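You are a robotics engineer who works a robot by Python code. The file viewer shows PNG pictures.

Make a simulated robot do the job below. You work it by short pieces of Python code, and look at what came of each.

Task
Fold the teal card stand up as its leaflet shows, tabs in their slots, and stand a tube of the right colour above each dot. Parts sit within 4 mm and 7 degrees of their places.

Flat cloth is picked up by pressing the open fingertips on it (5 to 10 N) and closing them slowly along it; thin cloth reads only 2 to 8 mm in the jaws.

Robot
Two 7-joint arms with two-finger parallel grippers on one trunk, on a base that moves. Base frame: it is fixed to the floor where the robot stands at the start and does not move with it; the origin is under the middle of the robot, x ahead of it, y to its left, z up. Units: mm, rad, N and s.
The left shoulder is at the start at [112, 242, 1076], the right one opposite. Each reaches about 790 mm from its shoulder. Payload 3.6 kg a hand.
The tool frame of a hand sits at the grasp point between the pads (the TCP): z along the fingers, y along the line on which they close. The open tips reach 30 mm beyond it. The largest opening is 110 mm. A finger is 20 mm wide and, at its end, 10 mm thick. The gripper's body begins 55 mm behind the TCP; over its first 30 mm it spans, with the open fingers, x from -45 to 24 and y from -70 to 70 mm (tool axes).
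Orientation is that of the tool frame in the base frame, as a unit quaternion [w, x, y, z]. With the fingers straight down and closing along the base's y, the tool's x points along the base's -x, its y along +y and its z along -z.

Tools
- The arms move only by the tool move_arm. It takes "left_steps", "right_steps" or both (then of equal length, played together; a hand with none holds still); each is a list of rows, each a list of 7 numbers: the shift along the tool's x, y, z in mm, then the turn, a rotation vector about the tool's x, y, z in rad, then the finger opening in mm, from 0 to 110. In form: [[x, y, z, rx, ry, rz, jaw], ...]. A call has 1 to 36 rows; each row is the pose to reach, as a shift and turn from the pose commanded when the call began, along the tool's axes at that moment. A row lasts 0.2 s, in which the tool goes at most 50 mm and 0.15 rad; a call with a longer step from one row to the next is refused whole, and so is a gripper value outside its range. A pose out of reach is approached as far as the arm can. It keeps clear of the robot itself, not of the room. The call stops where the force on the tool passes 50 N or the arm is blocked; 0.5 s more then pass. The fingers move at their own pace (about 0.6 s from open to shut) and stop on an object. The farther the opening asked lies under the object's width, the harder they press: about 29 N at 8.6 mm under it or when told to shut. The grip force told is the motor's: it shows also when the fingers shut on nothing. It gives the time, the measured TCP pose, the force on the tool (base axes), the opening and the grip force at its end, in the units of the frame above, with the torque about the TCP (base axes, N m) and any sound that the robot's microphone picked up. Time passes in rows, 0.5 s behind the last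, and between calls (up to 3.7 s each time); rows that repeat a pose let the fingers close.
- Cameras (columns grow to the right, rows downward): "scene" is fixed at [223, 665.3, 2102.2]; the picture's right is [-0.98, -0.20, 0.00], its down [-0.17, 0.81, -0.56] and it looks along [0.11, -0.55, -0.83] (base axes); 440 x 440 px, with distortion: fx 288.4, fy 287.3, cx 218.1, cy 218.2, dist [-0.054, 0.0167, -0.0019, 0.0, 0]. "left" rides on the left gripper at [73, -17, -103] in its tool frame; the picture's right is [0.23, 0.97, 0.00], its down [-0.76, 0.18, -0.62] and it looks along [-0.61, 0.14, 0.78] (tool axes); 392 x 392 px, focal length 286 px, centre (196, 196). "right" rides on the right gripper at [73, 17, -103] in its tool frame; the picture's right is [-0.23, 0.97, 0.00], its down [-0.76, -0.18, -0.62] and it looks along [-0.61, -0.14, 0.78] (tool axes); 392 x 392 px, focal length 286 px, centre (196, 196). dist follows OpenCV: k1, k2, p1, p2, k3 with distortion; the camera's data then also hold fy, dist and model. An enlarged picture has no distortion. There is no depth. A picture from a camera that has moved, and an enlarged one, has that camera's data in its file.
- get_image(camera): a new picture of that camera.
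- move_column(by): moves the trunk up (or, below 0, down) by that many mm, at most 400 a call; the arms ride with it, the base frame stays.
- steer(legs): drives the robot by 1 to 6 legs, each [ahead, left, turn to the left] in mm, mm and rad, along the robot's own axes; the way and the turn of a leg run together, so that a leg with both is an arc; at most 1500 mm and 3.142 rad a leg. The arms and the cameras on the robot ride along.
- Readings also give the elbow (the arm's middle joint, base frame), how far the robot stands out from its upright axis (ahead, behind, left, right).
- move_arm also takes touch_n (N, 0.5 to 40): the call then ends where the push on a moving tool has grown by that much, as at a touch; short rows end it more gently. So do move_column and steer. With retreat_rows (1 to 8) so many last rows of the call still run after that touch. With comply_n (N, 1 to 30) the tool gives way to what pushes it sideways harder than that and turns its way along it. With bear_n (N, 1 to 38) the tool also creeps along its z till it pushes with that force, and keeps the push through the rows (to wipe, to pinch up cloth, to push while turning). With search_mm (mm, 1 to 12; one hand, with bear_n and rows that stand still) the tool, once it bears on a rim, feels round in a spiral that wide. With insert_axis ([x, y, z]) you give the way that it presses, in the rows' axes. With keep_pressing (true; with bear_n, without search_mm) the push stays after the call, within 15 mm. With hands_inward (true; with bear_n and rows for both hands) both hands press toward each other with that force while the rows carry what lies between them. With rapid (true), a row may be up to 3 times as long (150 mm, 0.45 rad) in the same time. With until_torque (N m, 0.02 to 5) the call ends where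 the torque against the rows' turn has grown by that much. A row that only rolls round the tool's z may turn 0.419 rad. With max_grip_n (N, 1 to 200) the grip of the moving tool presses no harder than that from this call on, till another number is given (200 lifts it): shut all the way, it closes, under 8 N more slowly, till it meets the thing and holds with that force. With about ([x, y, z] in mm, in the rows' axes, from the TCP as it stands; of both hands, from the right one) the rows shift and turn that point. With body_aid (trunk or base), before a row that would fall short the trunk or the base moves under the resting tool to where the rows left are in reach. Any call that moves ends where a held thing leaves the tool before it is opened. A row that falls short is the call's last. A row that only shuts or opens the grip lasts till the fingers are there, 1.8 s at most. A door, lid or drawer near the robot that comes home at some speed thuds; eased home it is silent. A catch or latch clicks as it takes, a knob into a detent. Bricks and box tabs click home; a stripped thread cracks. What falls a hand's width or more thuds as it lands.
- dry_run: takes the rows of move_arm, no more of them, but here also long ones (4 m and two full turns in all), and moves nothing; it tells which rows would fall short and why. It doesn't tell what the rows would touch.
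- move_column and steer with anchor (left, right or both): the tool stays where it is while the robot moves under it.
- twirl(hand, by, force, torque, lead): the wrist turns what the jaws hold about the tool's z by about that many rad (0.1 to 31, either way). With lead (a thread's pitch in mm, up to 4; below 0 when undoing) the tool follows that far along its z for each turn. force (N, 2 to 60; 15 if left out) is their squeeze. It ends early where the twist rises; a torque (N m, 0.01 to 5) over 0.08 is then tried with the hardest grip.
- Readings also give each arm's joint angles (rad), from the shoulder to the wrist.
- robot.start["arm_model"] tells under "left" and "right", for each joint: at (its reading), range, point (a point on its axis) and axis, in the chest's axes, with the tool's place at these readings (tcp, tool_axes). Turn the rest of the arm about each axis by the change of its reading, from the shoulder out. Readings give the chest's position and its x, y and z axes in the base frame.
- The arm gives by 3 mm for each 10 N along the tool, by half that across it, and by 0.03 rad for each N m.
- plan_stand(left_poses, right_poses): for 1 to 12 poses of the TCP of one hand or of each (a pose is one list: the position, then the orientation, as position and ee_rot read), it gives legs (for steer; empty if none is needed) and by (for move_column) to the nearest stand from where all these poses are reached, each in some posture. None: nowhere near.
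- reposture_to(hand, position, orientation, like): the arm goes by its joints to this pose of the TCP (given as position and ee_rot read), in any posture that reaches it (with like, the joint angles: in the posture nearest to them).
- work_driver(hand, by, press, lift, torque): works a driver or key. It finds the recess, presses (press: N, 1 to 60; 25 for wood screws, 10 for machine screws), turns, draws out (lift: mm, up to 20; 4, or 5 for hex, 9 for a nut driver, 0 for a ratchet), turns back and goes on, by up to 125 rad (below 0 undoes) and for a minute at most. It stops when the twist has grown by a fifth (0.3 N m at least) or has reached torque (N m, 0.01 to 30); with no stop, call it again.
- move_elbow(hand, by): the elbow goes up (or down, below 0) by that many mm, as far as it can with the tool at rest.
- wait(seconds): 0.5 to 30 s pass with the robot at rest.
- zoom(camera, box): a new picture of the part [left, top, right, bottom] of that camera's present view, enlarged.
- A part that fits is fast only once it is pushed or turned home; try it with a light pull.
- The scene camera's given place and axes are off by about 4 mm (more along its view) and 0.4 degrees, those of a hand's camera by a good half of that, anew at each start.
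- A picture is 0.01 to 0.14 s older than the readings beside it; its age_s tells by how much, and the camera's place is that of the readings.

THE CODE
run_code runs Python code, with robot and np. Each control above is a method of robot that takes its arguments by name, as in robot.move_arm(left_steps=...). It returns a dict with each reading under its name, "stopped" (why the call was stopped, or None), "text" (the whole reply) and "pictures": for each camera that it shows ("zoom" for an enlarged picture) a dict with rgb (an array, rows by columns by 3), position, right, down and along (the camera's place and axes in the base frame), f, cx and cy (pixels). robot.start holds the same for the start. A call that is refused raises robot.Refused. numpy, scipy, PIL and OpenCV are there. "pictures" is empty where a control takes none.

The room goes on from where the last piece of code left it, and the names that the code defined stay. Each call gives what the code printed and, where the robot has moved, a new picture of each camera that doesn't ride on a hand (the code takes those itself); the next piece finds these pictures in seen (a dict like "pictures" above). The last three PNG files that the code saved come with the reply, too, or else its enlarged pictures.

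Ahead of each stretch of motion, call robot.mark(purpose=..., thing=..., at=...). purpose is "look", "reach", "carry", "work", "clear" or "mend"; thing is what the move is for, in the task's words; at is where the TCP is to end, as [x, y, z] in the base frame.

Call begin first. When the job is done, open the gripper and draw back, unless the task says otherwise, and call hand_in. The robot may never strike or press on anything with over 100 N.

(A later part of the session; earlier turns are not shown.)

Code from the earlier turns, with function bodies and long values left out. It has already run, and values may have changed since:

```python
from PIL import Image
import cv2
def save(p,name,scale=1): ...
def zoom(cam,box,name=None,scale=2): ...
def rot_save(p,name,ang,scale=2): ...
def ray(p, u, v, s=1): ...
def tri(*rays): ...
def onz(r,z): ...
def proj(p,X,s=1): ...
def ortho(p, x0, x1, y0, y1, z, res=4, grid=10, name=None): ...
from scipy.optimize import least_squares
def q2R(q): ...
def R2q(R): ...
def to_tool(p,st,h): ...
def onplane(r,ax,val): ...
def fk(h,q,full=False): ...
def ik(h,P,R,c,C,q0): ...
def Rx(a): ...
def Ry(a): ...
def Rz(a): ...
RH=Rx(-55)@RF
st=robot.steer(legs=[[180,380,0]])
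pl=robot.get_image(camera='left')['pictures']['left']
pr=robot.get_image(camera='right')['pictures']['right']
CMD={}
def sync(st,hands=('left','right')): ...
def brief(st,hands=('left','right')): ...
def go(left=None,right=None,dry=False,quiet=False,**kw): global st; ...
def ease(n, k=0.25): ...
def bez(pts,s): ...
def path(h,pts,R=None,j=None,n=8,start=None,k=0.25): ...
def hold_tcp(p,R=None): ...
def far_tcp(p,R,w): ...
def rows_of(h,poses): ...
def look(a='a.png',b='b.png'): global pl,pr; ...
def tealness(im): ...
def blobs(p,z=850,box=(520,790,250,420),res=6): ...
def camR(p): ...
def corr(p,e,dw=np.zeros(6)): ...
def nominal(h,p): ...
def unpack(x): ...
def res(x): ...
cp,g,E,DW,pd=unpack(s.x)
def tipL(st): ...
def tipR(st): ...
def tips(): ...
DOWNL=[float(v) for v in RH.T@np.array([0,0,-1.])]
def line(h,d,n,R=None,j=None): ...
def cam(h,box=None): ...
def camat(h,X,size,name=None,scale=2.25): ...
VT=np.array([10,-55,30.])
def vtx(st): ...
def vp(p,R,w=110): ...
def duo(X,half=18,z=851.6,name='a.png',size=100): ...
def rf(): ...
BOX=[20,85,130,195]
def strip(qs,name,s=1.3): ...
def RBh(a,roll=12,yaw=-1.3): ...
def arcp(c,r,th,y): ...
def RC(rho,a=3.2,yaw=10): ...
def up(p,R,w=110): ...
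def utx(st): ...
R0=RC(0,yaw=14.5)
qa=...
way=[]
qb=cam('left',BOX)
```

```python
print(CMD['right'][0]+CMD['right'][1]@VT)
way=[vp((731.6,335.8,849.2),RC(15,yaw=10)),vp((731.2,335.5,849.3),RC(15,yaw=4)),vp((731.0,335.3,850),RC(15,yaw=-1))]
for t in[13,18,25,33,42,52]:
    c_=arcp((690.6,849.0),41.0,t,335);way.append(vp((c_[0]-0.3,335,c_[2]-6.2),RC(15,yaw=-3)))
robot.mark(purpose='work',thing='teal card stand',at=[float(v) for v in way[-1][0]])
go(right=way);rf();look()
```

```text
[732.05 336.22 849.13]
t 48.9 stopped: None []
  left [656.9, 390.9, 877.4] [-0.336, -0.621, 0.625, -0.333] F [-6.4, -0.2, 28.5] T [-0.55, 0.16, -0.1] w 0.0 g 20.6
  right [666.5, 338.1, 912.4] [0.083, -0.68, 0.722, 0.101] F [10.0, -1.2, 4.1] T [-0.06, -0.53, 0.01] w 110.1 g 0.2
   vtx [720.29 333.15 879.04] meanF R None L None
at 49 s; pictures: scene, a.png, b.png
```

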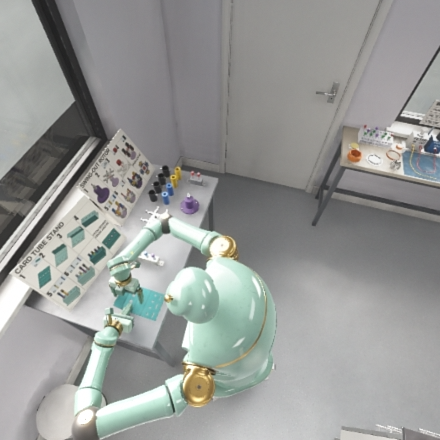

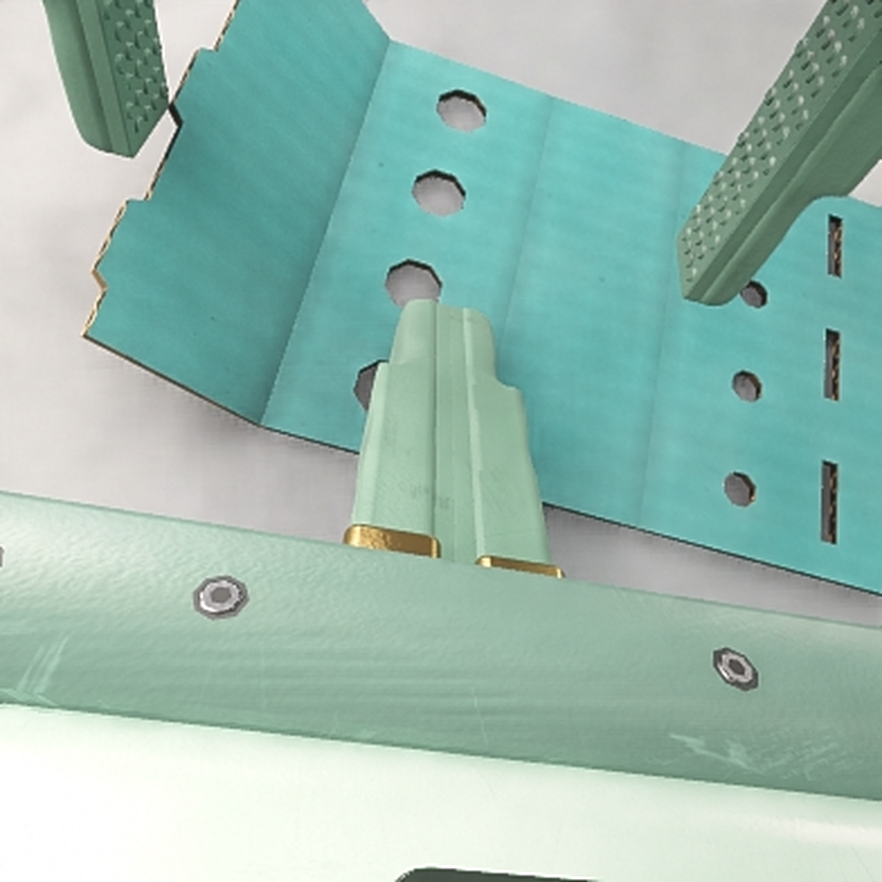

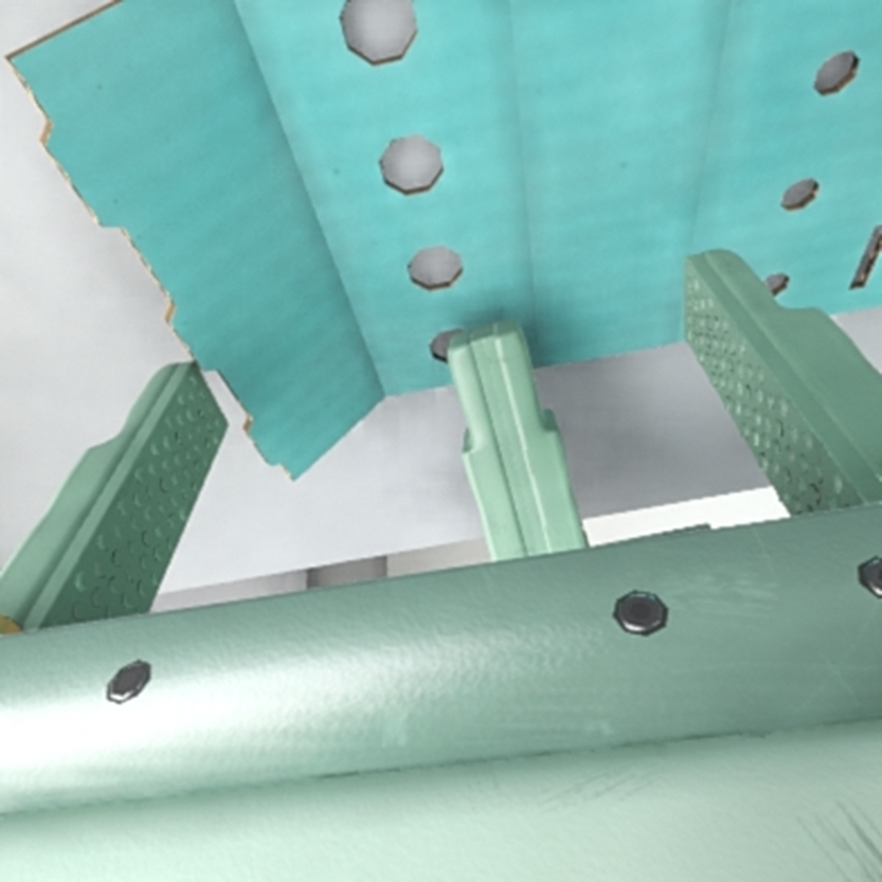

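```python
# card model: frame at hinge1 mid, on inner (upper) surface; panels lengths
LEN=[42,50,39.7]; TH=3.0
def frames(par,hz=0.0):
    x,y,z,yaw,a1,a2,a3=par[:7]
    R=Rz(yaw);o=np.array([x,y,z]);F=[(o,R)]
    for a,L in zip((a1,a2,a3),(0,42,50)):
        piv=o+R@np.array([L,0,-hz]);R=R@Ry(-a);o=piv+R@np.array([0,0,hz]);F.append((o,R))
    return F
def octa(u,v,d): return [(u+d/2/np.cos(np.pi/8)*np.cos(np.pi/8+i*np.pi/4),v+d/2/np.cos(np.pi/8)*np.sin(np.pi/8+i*np.pi/4)) for i in range(8)]
def rect(a,b,c_,d): return[(a,c_),(b,c_),(b,d),(a,d)]
HV=[-43.5,-14.5,14.5,43.5]
fl=[(0,-60),(39.7,-60)]
for v in(-40,0,40): fl+=[(39.7,v-10),(42.7,v-8),(42.7,v+8),(39.7,v+10)]
fl+=[(39.7,60),(0,60)]
POLY=[[rect(-71,0,-60,60)]+[rect(-52.4,-47.6,v-11,v+11) for v in(-40,0,40)]+[octa(-25,v,8.8) for v in HV],[rect(0,42,-60,60)],[rect(0,50,-60,60)]+[octa(25,v,14) for v in HV],[fl]]
HZ=1.5
def cpt(par,k,u,v,w=0):
    o,R=frames(par,HZ)[k];return o+R@np.array([u,v,w])
def overlay(p,par,name=None,s=2.25,both=True):
    im=cv2.resize(p['rgb'],None,fx=s,fy=s,interpolation=cv2.INTER_CUBIC)
    for k,(o,R) in enumerate(frames(par,HZ)):
        for j,poly in enumerate(POLY[k]):
            for w,col in((0,(255,0,0)),(-TH,(255,220,0)))[:2 if both else 1]:
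                pts=np.array([proj(p,o+R@np.array([u,v,w]),s)-0.5 for u,v in poly])
                cv2.polylines(im,[np.round(pts*16).astype(np.int32)],True,col,1,cv2.LINE_AA,4)
    if name:Image.fromarray(im).save(name)
    return im
def fitcard(par,pts,free,cams,show=True):
    # pts: (camkey,(k,u,v,w),(px,py),scale); each cam gets its own small pose error
    keys=sorted(set(p[0] for p in pts));par=np.array(par,float)
    def un(x):
        q=par.copy();q[free]=x[:len(free)];return q,{k:x[len(free)+6*i:len(free)+6*i+6] for i,k in enumerate(keys)}
    def f(x):
        q,D=un(x);r=[];cc={k:corr(cams[k],np.zeros(6),D[k]) for k in keys}
        for ck,m,uv,s in pts:r+=list((proj(cc[ck],cpt(q,*m),s)-uv)/1.5)
        for k in keys:r+=list(D[k][:3]/1.0)+list(D[k][3:]/0.003)
        return np.array(r)
    s=least_squares(f,np.r_[par[free],np.zeros(6*len(keys))]);q,D=un(s.x)
    if show:print('card',q,'res px',np.round(s.fun[:2*len(pts)]*1.5,1),{k:D[k][:3] for k in keys})
    return q,{k:corr(cams[k],np.zeros(6),D[k]) for k in keys}
cams={'L':corr(pl,E['left']),'R':corr(pr,E['right'])}
pts=[('L',(2,25,-43.5,0),(461,110),2.25),('L',(2,25,-14.5,0),(439,193),2.25),('L',(0,-25,43.5,0),(740,489),2.25),('L',(0,-25,14.5,0),(747,386),2.25),('L',(3,39.7,60,0),(86,333),2.25),
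('R',(2,25,-14.5,0),(411,164),2.25),('R',(2,25,14.5,0),(435,267),2.25),('R',(0,-25,-43.5,0),(836,73),2.25),('R',(0,-25,-14.5,0),(799,194),2.25),('R',(3,39.7,60,0),(295,479),2.25),('R',(3,39.7,-60,0),(11,60),2.25)]
par,cc=fitcard([600,338,851.6,-4,0,0,45],pts,[0,1,3,6],cams)
overlay(cc['L'],par,'a.png');overlay(cc['R'],par,'b.png')
strip([camat('left',vtx(st),66),camat('right',vtx(st),66)],'c.png',1.9)
```

```text
card [599.9  350.64 851.6  -10.27   0.     0.    38.81] res px [  7.8   0.7   3.4  -1.   -5.8   7.6  -0.7   7.2  -4.3  -8.6  -4.5  37.3 -18.3  28.4  12.6 -36.6  -6.  -23.3 -40.4  -3.4  29.5   3.7] {'L': array([3.98, 6.15, 2.76]), 'R': array([-3.98, -6.15,  0.42])}
at 49 s; pictures: a.png, b.png, c.png
```

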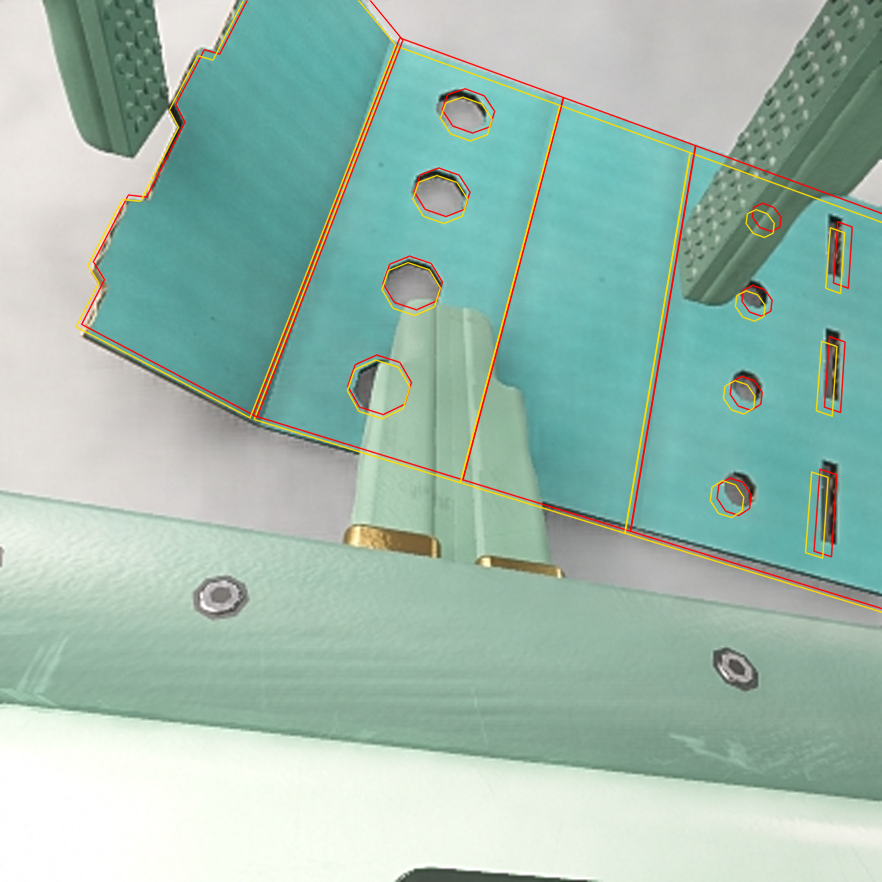

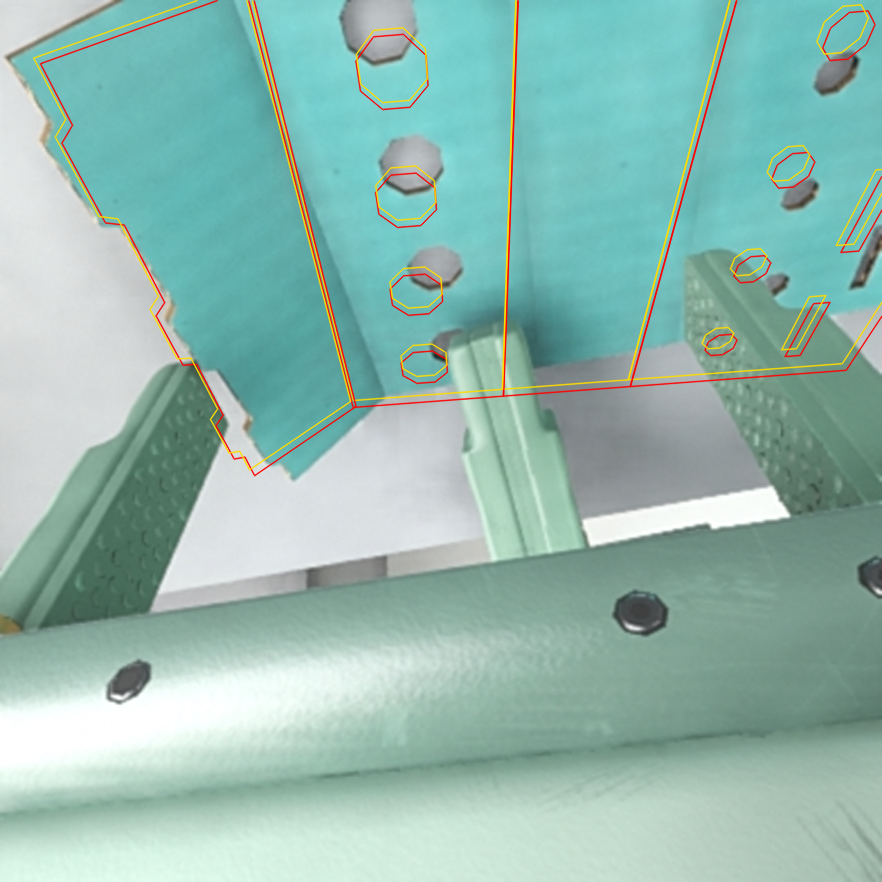

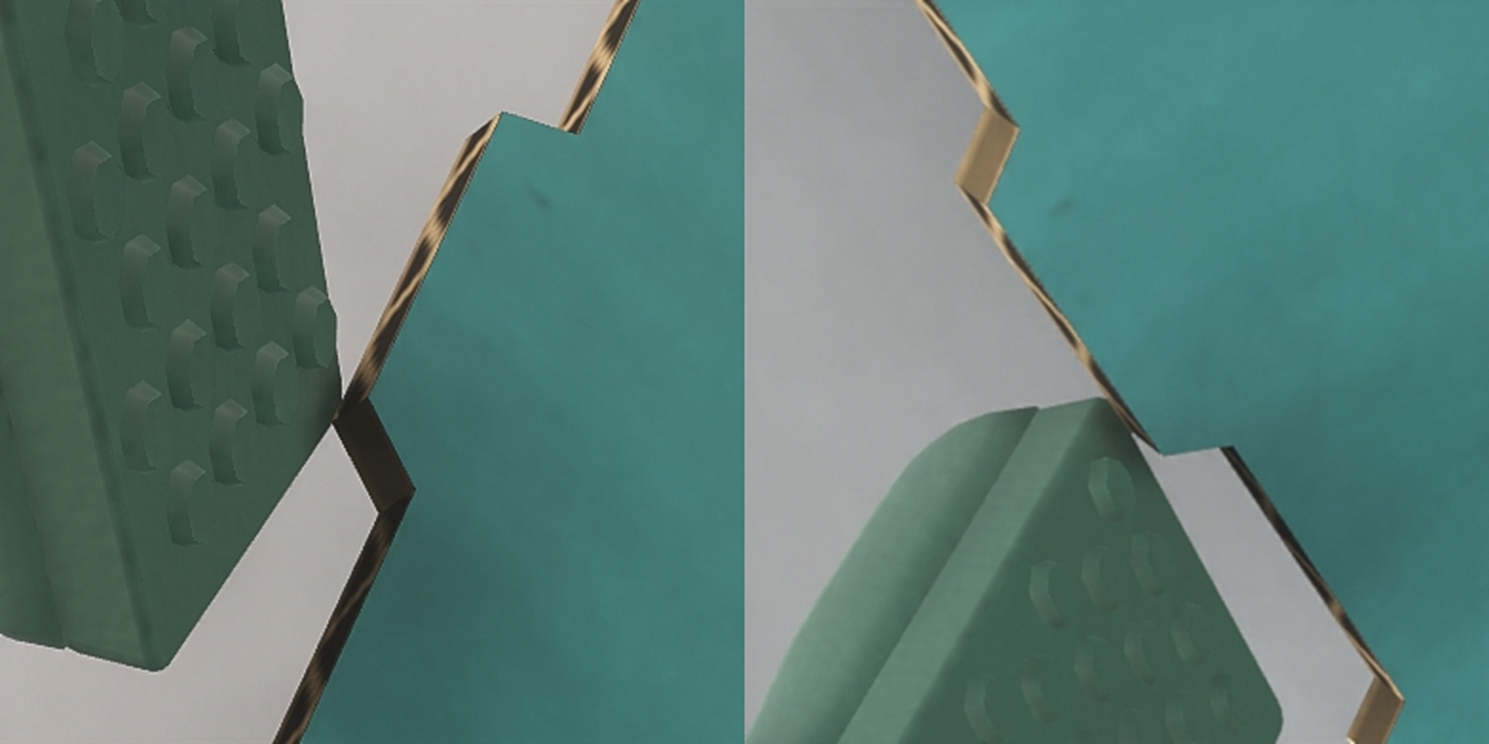

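```python
pts[7]=('R',(0,-25,-14.5,0),(836,73),2.25);pts[8]=('R',(0,-25,14.5,0),(799,194),2.25)
for HZ in(0,3,1.5):
    par,cc=fitcard([600,338,851.6,-4,0,0,45],pts,[0,1,3,5,6],cams)
overlay(cc['L'],par,'a.png');overlay(cc['R'],par,'b.png')
print(cpt(par,3,42.7,4,-3),cpt(par,3,0,4,-1.5),vtx(st),CMD['right'][0]+CMD['right'][1]@VT)
camat('left',cpt(par,3,0,60,-1),66,'c.png');
```

```text
card [597.04 340.11 851.6   -5.66   0.    -1.22  44.5 ] res px [ 0.2  0.2 -0.5 -0.3  0.2  0.1  0.3 -0.2 -0.3  0.5  0.1  0.7  0.2  0.2 -0.9 -0.6  0.3 -0.1 -0.3  1.2  0.4 -1. ] {'L': array([0.12, 1.19, 0.37]), 'R': array([-0.12, -1.19, -0.52])}
card [597.35 339.97 851.6   -5.66   0.     1.84  38.04] res px [ 0.5 -1.6 -0.2 -2.  -0.4  0.9 -0.5  0.6  0.4  1.8  0.1  2.8  0.3  2.4 -1.2 -1.5 -0.  -0.9  0.1  0.6  0.5 -2.4] {'L': array([0.08, 1.27, 0.37]), 'R': array([-0.08, -1.27, -0.56])}
card [597.16 340.05 851.6   -5.67   0.     0.41  41.09] res px [ 0.3 -0.8 -0.4 -1.2 -0.1  0.5 -0.1  0.3  0.1  1.1  0.1  1.8  0.1  1.4 -1.  -1.1  0.2 -0.6 -0.1  0.9  0.5 -1.7] {'L': array([0.1 , 1.24, 0.41]), 'R': array([-0.1 , -1.24, -0.51])}
[721.91 331.69 877.63] [689.1  334.95 850.46] [720.29 333.15 879.04] [715.54 335.   875.11]
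at 49 s; pictures: a.png, b.png, c.png
```

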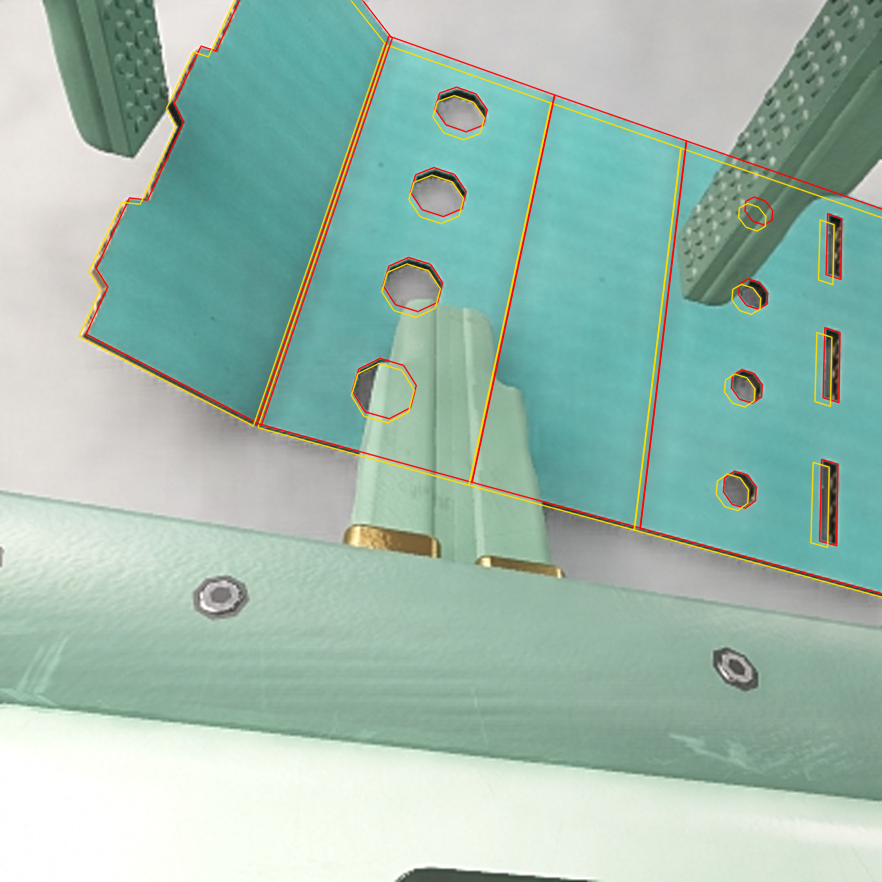

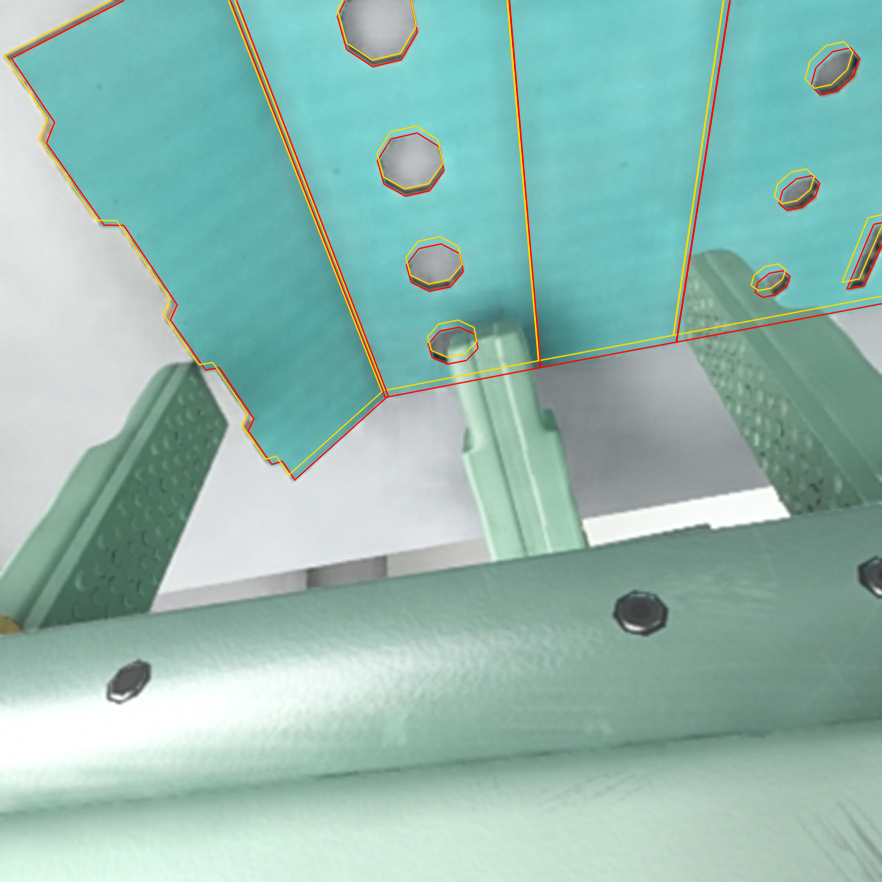

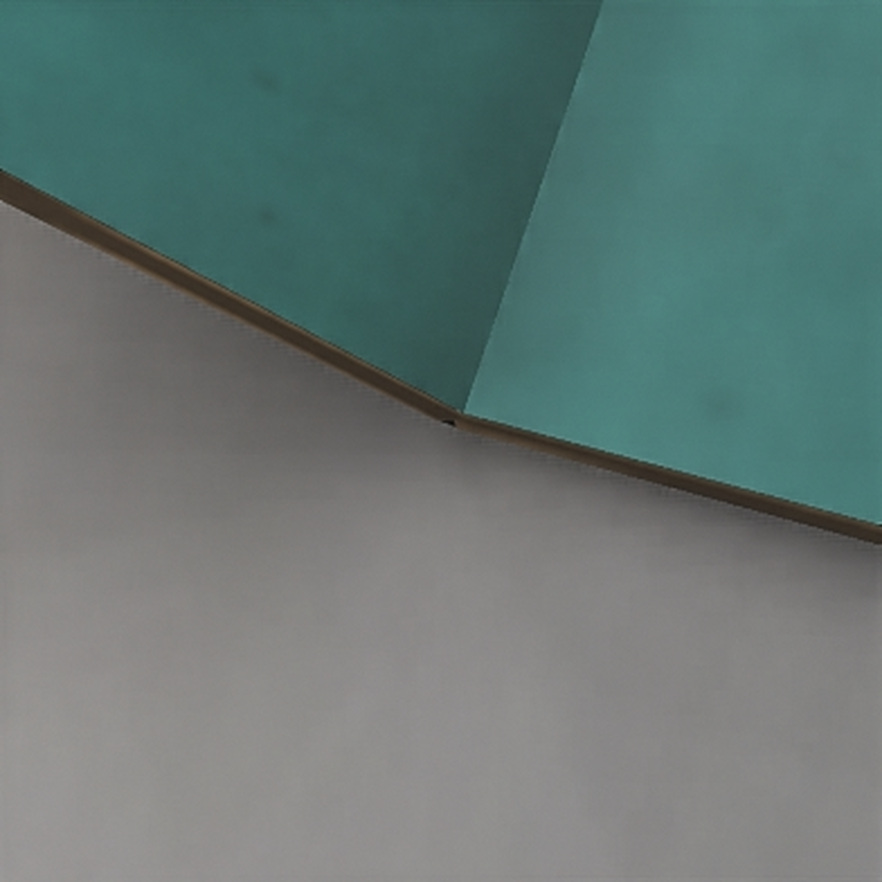

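```python
H3=(689.1,850.3)
way=[]
for t,r_,rho in[(46,38,15),(53,39,15),(62,39,15),(71,38.5,15),(80,36.5,14),(88,34,11),(96,31.5,7),(103,30,3),(108,30,0),(110,30,0),(110,30,0),(110,30,0)]:
    c_=arcp(H3,r_,t,335);way.append(vp((c_[0],335-0.1*(c_[0]-716)*0.5,c_[2]),RC(rho,yaw=-3-2.7*min(1,(t-43)/30))))
robot.mark(purpose='work',thing='teal card stand',at=[float(v) for v in way[-1][0]])
go(right=way);rf();look()
```

```text
t 51.4 stopped: None []
  left [656.8, 391.0, 877.4] [-0.335, -0.621, 0.625, -0.333] F [-4.4, -0.5, 28.0] T [-0.57, 0.1, -0.08] w 0.0 g 20.7
  right [627.1, 352.3, 911.7] [-0.016, -0.67, 0.742, 0.017] F [3.3, 0.0, 1.6] T [-0.03, -0.25, 0.06] w 110.1 g 0.0
   vtx [679.39 336.87 879.17] meanF R [2.92, -0.06, 2.84] L [-4.44, -0.23, 28.0]
at 51 s; pictures: scene, a.png, b.png
```

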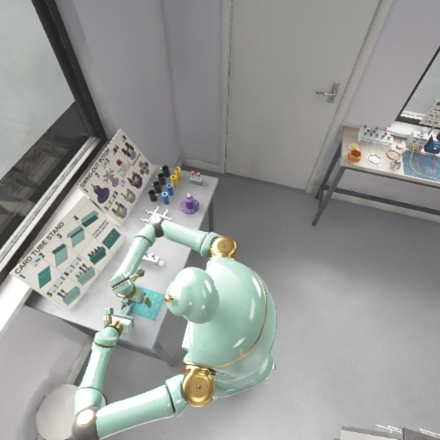

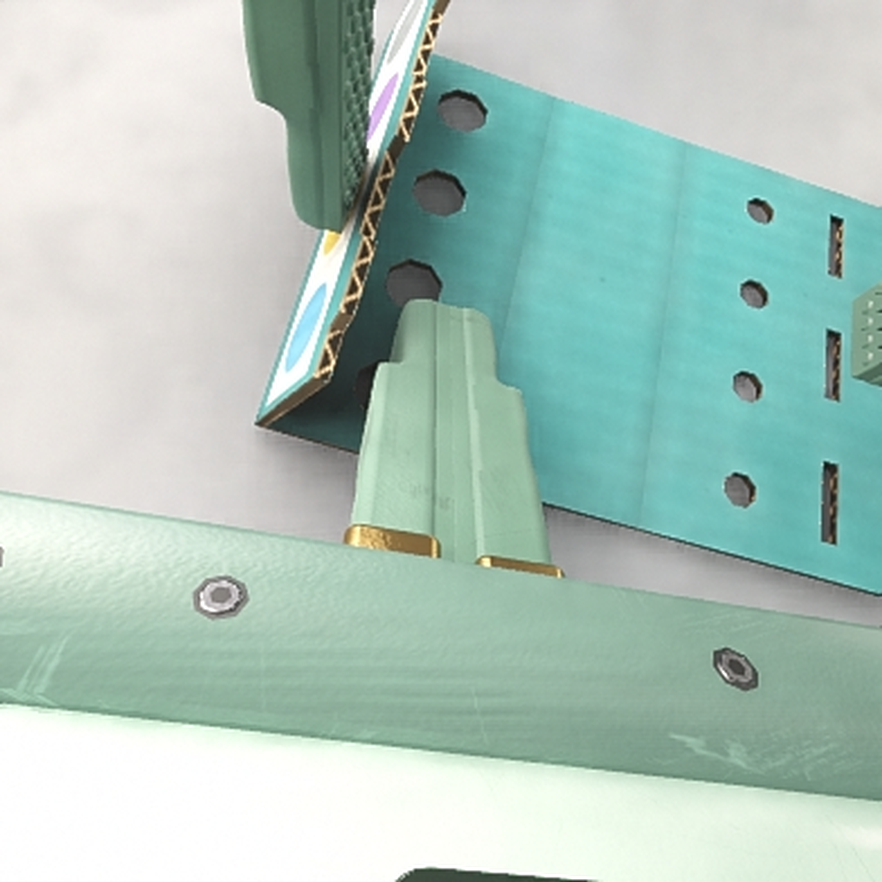

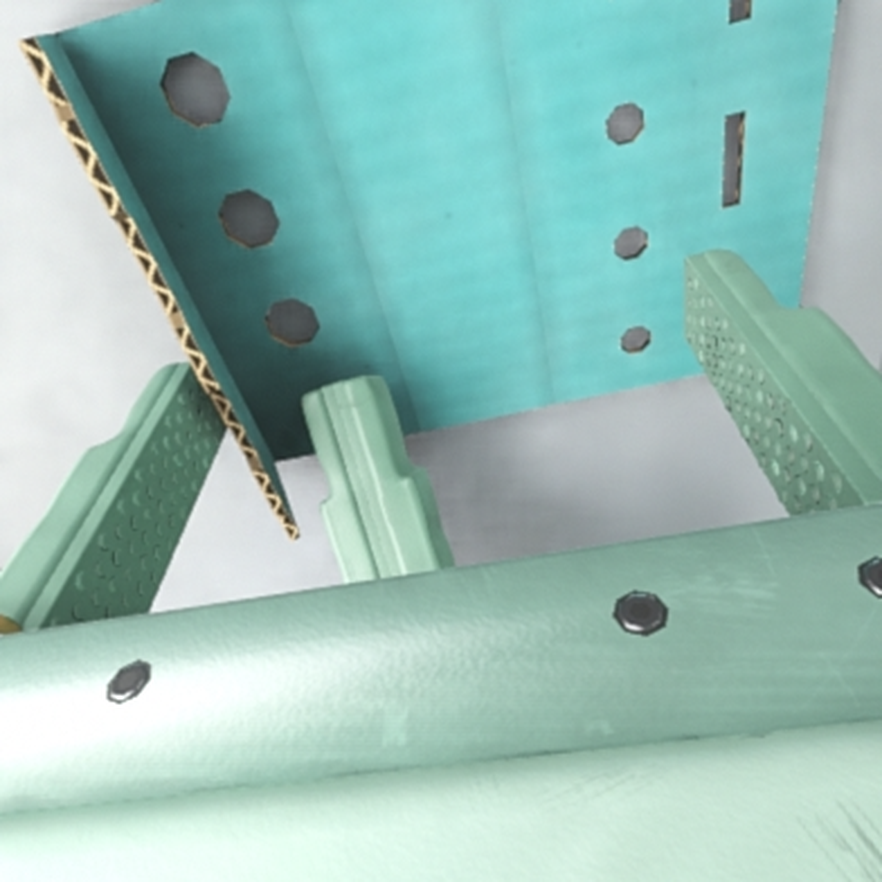

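```python
base_pts=[('L',(0,-25,43.5,0),(740,489),2.25),('L',(0,-25,14.5,0),(747,386),2.25),('L',(0,-25,-14.5,0),(754,293),2.25),('L',(0,-25,-43.5,0),(760,210),2.25)]
cams={'L':corr(pl,E['left']),'R':corr(pr,E['right'])}
pts=base_pts+[('L',(2,25,-43.5,0),(462,111),2.25),('L',(2,25,-14.5,0),(440,193),2.25),('L',(3,39.7,60,0),(329,380),2.25),('L',(3,39.7,60,-3),(313,376),2.25),
('R',(2,25,-43.5,0),(195,89),2.25),('R',(2,25,14.5,0),(292,323),2.25),('R',(0,-25,-14.5,0),(625,123),2.25),('R',(0,-25,43.5,0),(635,339),2.25),('R',(3,39.7,60,0),(300,538),2.25),('R',(3,39.7,-60,0),(37,39),2.25)]
par,cc=fitcard([597,340,851.6,-5.7,0,0,110],pts,[0,1,3,6],cams)
RC0=RC(0,yaw=-5.7)
way=[vp((x,336.5-0.1*(x-679),z),RC0) for x,z in[(681.5,879.5),(686,880.5),(692,880.5),(697,879.5),(700,877),(701,873)]]
robot.mark(purpose='work',thing='teal card stand',at=[float(v) for v in way[-1][0]])
go(right=way);rf();look()
```

```text
card [597.11 339.93 851.6   -5.77   0.     0.   110.  ] res px [ 0.3 -0.2  0.5 -0.2 -0.1  0.7 -0.3  0.7  0.4 -1.1 -0.3 -0.8 -0.3  1.9 -0.2 -0.9  0.7  2.7  0.8  0.2 -0.6  0.8  0.7  0.4  1.2 -1.6 -1.7 -2.2] {'L': array([0.37, 1.24, 0.73]), 'R': array([-0.37, -1.24,  0.43])}
t 53.0 stopped: None []
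  left [656.8, 391.0, 877.4] [-0.335, -0.621, 0.625, -0.333] F [-4.9, 0.3, 27.6] T [-0.53, 0.13, -0.09] w 0.0 g 20.3
  right [648.2, 349.4, 906.2] [-0.019, -0.67, 0.742, 0.019] F [1.5, 1.0, 0.2] T [0.02, -0.06, 0.04] w 110.1 g 0.1
   vtx [700.26 333.94 873.32] meanF R None L None
at 53 s; pictures: scene, a.png, b.png
```

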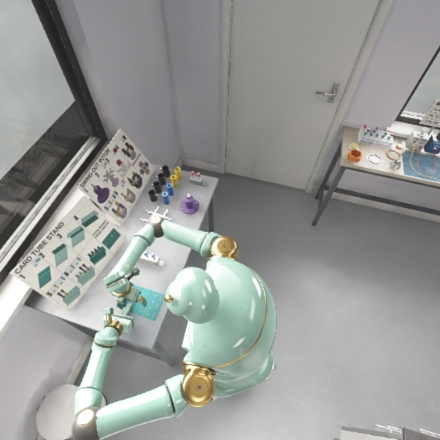

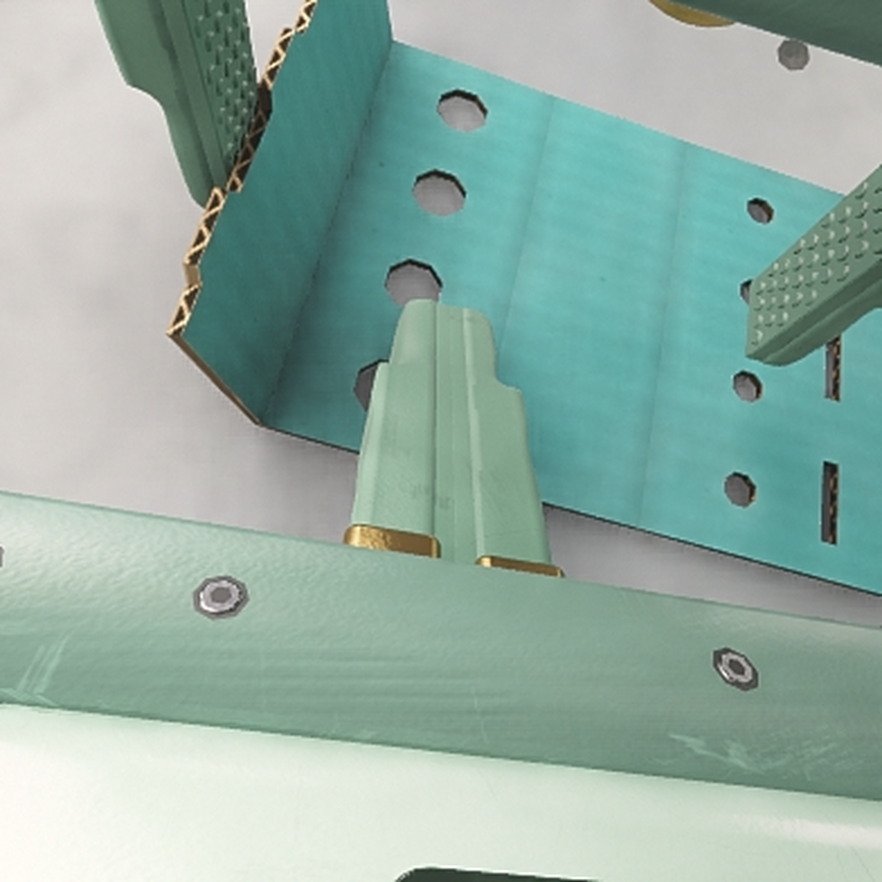

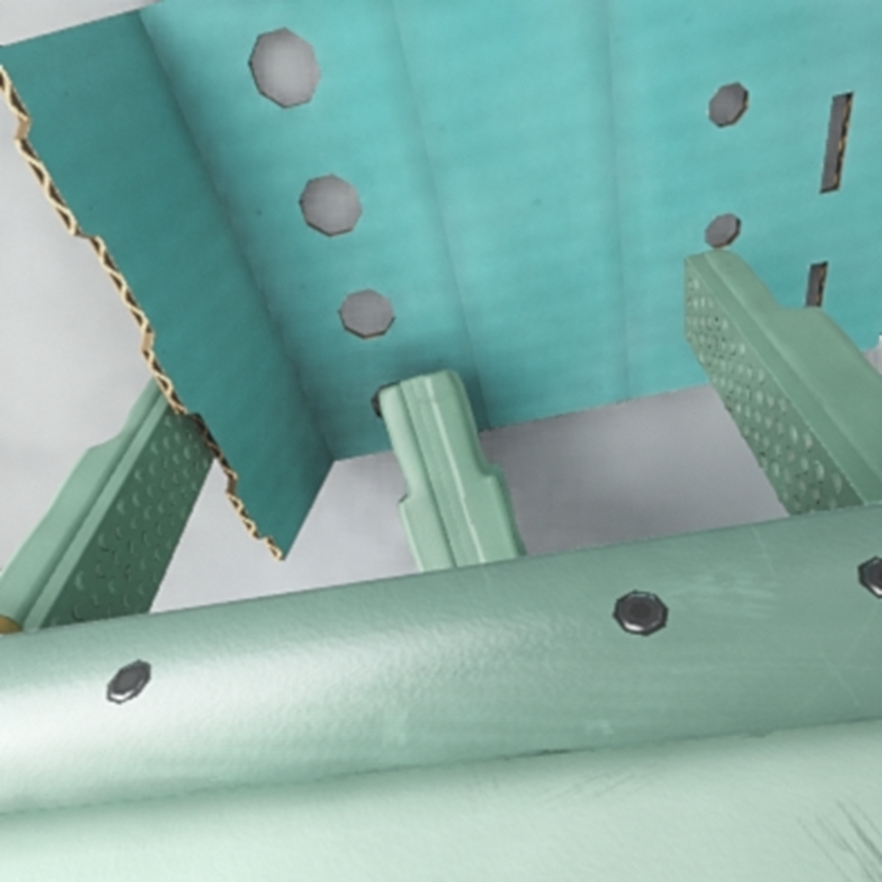

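```python
cams={'L':corr(pl,E['left']),'R':corr(pr,E['right'])}
pts=base_pts+[('L',(2,25,-43.5,0),(462,111),2.25),('L',(2,25,-14.5,0),(440,193),2.25),('L',(3,39.7,60,0),(182,335),2.25),('L',(3,39.7,60,-3),(166,332),2.25),
('R',(2,25,-43.5,0),(284,67),2.25),('R',(2,25,14.5,0),(366,314),2.25),('R',(0,-25,-14.5,0),(729,104),2.25),('R',(3,39.7,60,0),(285,558),2.25)]
par,cc=fitcard([597,340,851.6,-5.7,0,0,75],pts,[0,1,3,6],cams)
st=robot.wait(seconds=1.0);brief(st);rf()
strip([camat('left',cpt(par,3,42,10,-3),66),camat('right',cpt(par,3,42,10,-3),66)],'c.png',1.9)
```

```text
card [597.39 339.5  851.6   -5.94   0.     0.    73.39] res px [-0.7 -0.2 -0.1 -0.2 -0.3  0.7 -0.1  0.8  0.7 -1.2 -0.3 -1.1  0.2  0.4  0.   0.8  0.6 -0.1  0.5 -0.4 -0.3 -0.5 -0.6  0.7] {'L': array([ 0.72,  0.88, -1.03]), 'R': array([-0.72, -0.88,  0.01])}
t 54.0 stopped: None []
  left [656.8, 391.0, 877.4] [-0.335, -0.621, 0.625, -0.334] F [-4.8, -0.3, 27.7] T [-0.54, 0.12, -0.07] w 0.0 g 20.4
  right [648.0, 349.3, 906.1] [-0.019, -0.67, 0.741, 0.02] F [1.6, 0.5, 0.7] T [0.02, -0.05, 0.04] w 110.1 g 0.1
   vtx [700.03 333.96 873.12] meanF R [1.34, -0.1, 0.21] L [-4.73, -0.33, 27.68]
at 54 s; pictures: scene, c.png
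```

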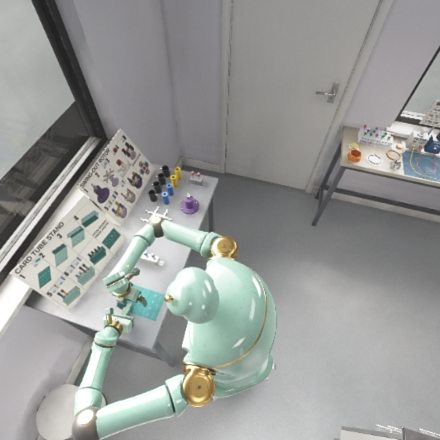

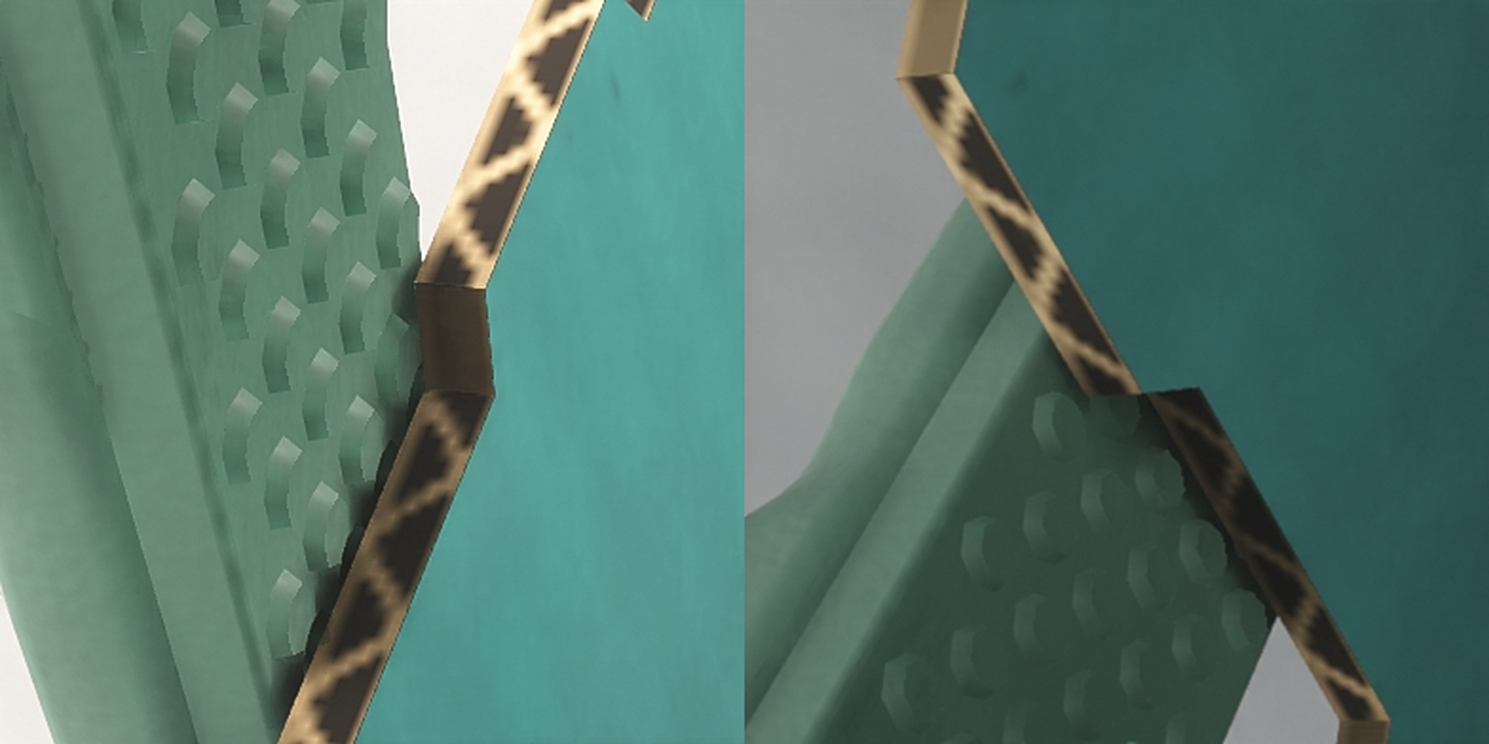

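```python
way=[vp((x,336.5-0.1*(x-679),z),RC0) for x,z in[(704,872),(710,869),(716,865),(721,861),(723,860),(723,860),(723,860),(723,860)]]
robot.mark(purpose='work',thing='teal card stand',at=[float(v) for v in way[-1][0]])
go(right=way);rf();look()
```

```text
t 56.2 stopped: None []
  left [656.8, 391.0, 877.4] [-0.335, -0.621, 0.625, -0.334] F [-5.5, 0.2, 27.9] T [-0.56, 0.11, -0.07] w 0.0 g 20.7
  right [670.9, 348.3, 892.8] [-0.019, -0.67, 0.742, 0.02] F [0.1, -0.3, -0.6] T [-0.01, -0.04, -0.01] w 110.1 g 0.0
   vtx [722.91 332.89 859.82] meanF R [0.15, 0.16, -0.14] L [-4.79, 0.04, 27.52]
at 56 s; pictures: scene, a.png, b.png
```

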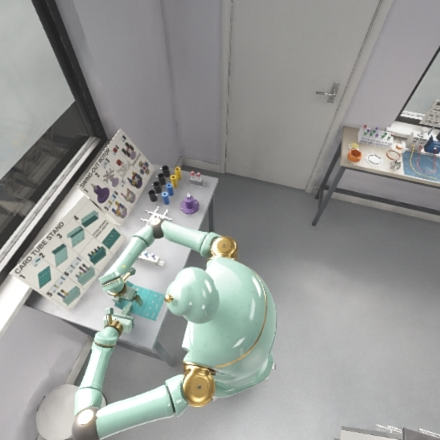

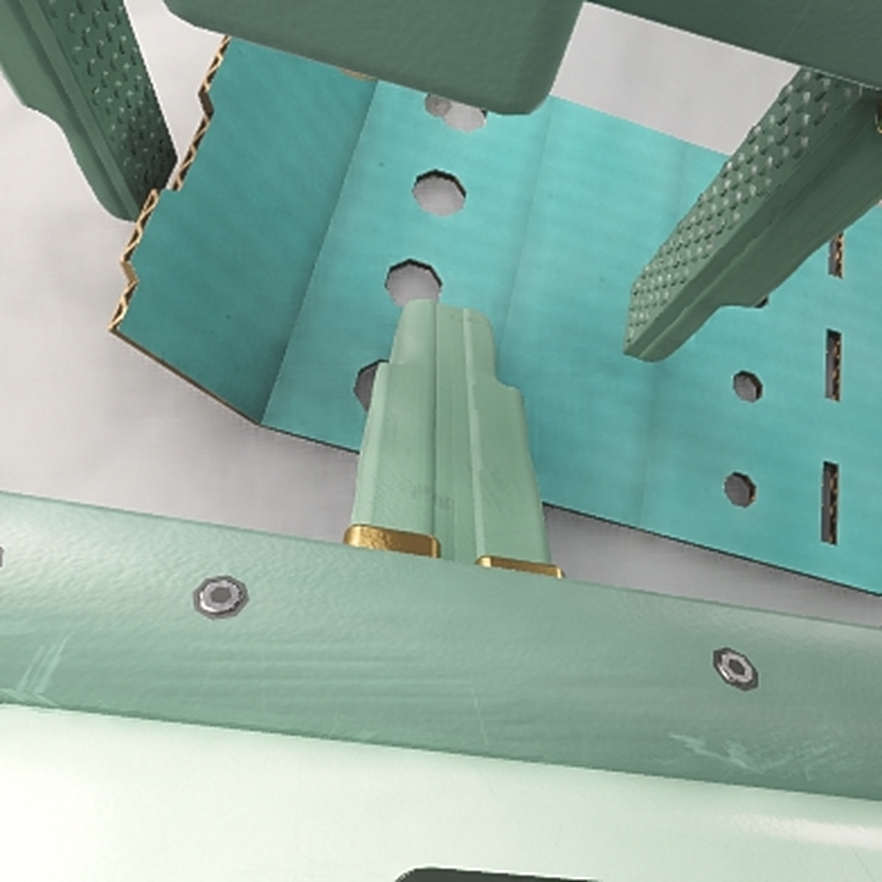

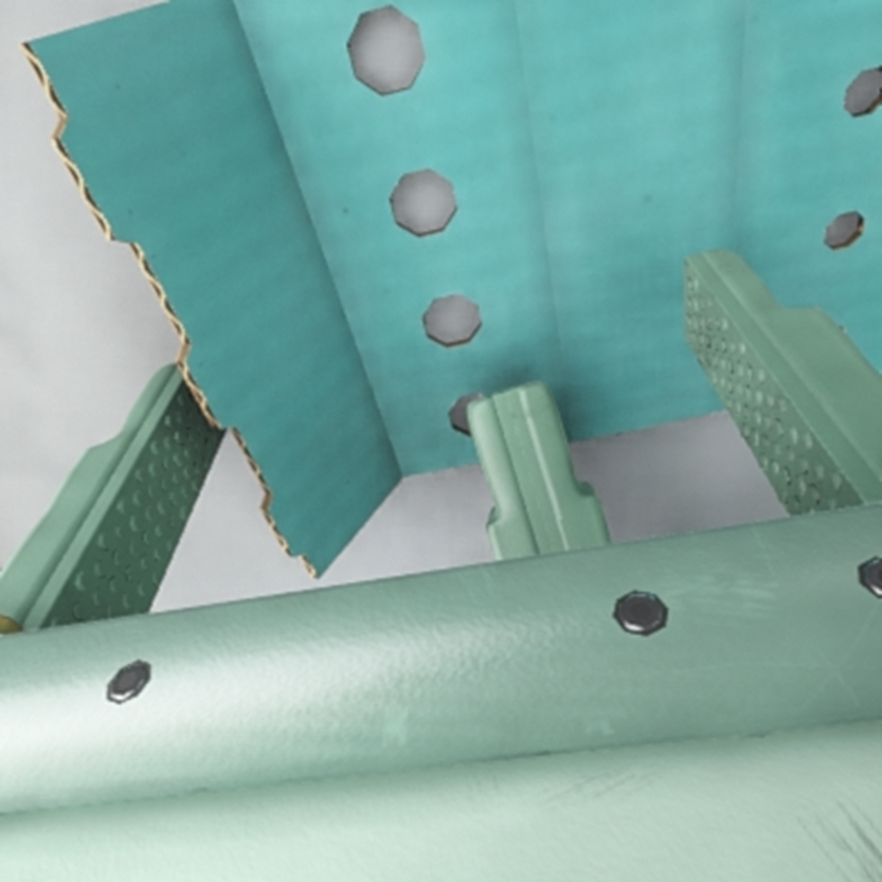

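```python
cams={'L':corr(pl,E['left']),'R':corr(pr,E['right'])}
pts=base_pts+[('L',(2,25,-14.5,0),(440,193),2.25),('L',(3,39.7,60,0),(118,329),2.25),('L',(3,39.7,60,-3),(107,330),2.25),
('R',(2,25,-43.5,0),(386,50),2.25),('R',(2,25,14.5,0),(452,320),2.25),('R',(0,-25,14.5,0),(844,229),2.25),('R',(3,39.7,60,0),(318,578),2.25),('R',(3,39.7,-60,0),(30,42),2.25)]
par,cc=fitcard([597,340,851.6,-5.7,0,0,55],pts,[0,1,3,6],cams)
print(st['text'])
```

```text
card [596.98 339.92 851.6   -5.8    0.     0.    53.78] res px [-0.4 -0.4  0.1 -0.3 -0.1  0.5 -0.   0.6 -0.  -1.3  0.   0.8 -0.1  0.4 -0.   1.8  0.6  1.1  0.1 -0.2  0.7 -0.6 -0.8 -1.7] {'L': array([ 0.49,  1.28, -1.  ]), 'R': array([-0.49, -1.28,  1.07])}
clock: 56.2
left_position: [656.8, 391.0, 877.4]
left_ee_rot: [-0.335, -0.621, 0.625, -0.334]
left_ft_force: [-5.5, 0.2, 27.9]
left_mean force: [-4.79, 0.04, 27.52]
left_still pressing with: 28
left_wrist_torque: [-0.56, 0.11, -0.07]
left_width: 0.0
left_grasp_force: 20.7
left_joint angles: [-1.073, 2.536, 0.953, 1.944, -0.412, 0.311, -1.459]
left_elbow: [556.7, 781.1, 1124.5]
right_position: [670.9, 348.3, 892.8]
right_ee_rot: [-0.019, -0.67, 0.742, 0.02]
right_ft_force: [0.1, -0.3, -0.6]
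right_mean force: [0.15, 0.16, -0.14]
right_wrist_torque: [-0.01, -0.04, -0.01]
right_width: 110.1
right_grasp_force: 0.0
right_joint angles: [1.74, 0.307, -1.44, 1.684, -2.297, 2.084, 2.339]
right_elbow: [598.6, 74.9, 1052.1]
right joints allow a turn about the tool's z of: [1.047, -5.411]
trunk travel left (down, up): [-195.0, 569.0]
robot x, y, heading: [181.2, 379.7, 0.002]
stands out: [566.0, 309.0, 474.0, 368.0]
chest position: [270.2, 381.0, 1081.3]
chest axes: [[0.9666, 0.0013, -0.2561], [-0.0014, 1.0, -0.0001], [0.2561, 0.0005, 0.9666]]
at 56 s; pictures: none, as the robot has not moved
```

```python
sync(st,['left']); PL0=CMD['left'][0].copy(); CMD['left']=(PL0,RH,0)
lip=cpt(par,0,-66,50); print(lip)
def cw(u,v,h): # card frame (hinge 1 axis = origin) -> base
    return np.array([par[0],par[1],par[2]-1.5])+Rz(par[3])@np.array([u,v,h])
def fp(u,h,a,w=60,v=15): return vp(cw(u,v,h),RC(0,a,par[3]),w)
n=10
Lw=path('left',[PL0+(0,3,40),hold_tcp(lip+(0,0,35)),hold_tcp(lip+(0,0,10))],RH,0,n)
P,R,w=fp(92+31,22,3)
Rw=path('right',[P],R,n=n); Rw=[(p,r,j) for (p,r,_),j in zip(Rw,[110,110,110,104,98,91,84,76,68,60])]
test=[fp(92-24,17,3),fp(94,2,10),fp(42,50,15),fp(-20,62,15),fp(-54,43,15)]
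r=go(Lw+[(hold_tcp(lip),RH,0)]*5,Rw+test,dry=True)
if 'every row' in r['text']:
    robot.mark(purpose='reach',thing='teal card stand',at=[float(v) for v in hold_tcp(lip)])
    go(Lw,Rw);tips();rf();look();print(st['left_joint angles'])
```

```text
[536.37 396.34 851.6 ]
every row is in reach
t 59.4 stopped: None []
  left [539.7, 414.8, 878.4] [-0.33, -0.625, 0.627, -0.328] F [-0.2, 0.5, 8.0] T [-0.13, 0.01, 0.02] w 0.0 g 21.0
  right [695.5, 354.3, 903.4] [-0.018, -0.671, 0.741, 0.02] F [-0.1, -1.0, -0.4] T [0.01, 0.0, -0.01] w 59.9 g 0.0
  tipL [539.6  395.76 853.15] tipR [723.65 351.51 871.83]
   vtx [722.67 341.56 871.83] meanF R None L None
[-0.892, 2.463, 0.716, 2.419, -0.386, -0.096, -1.307]
at 59 s; pictures: scene, a.png, b.png
```

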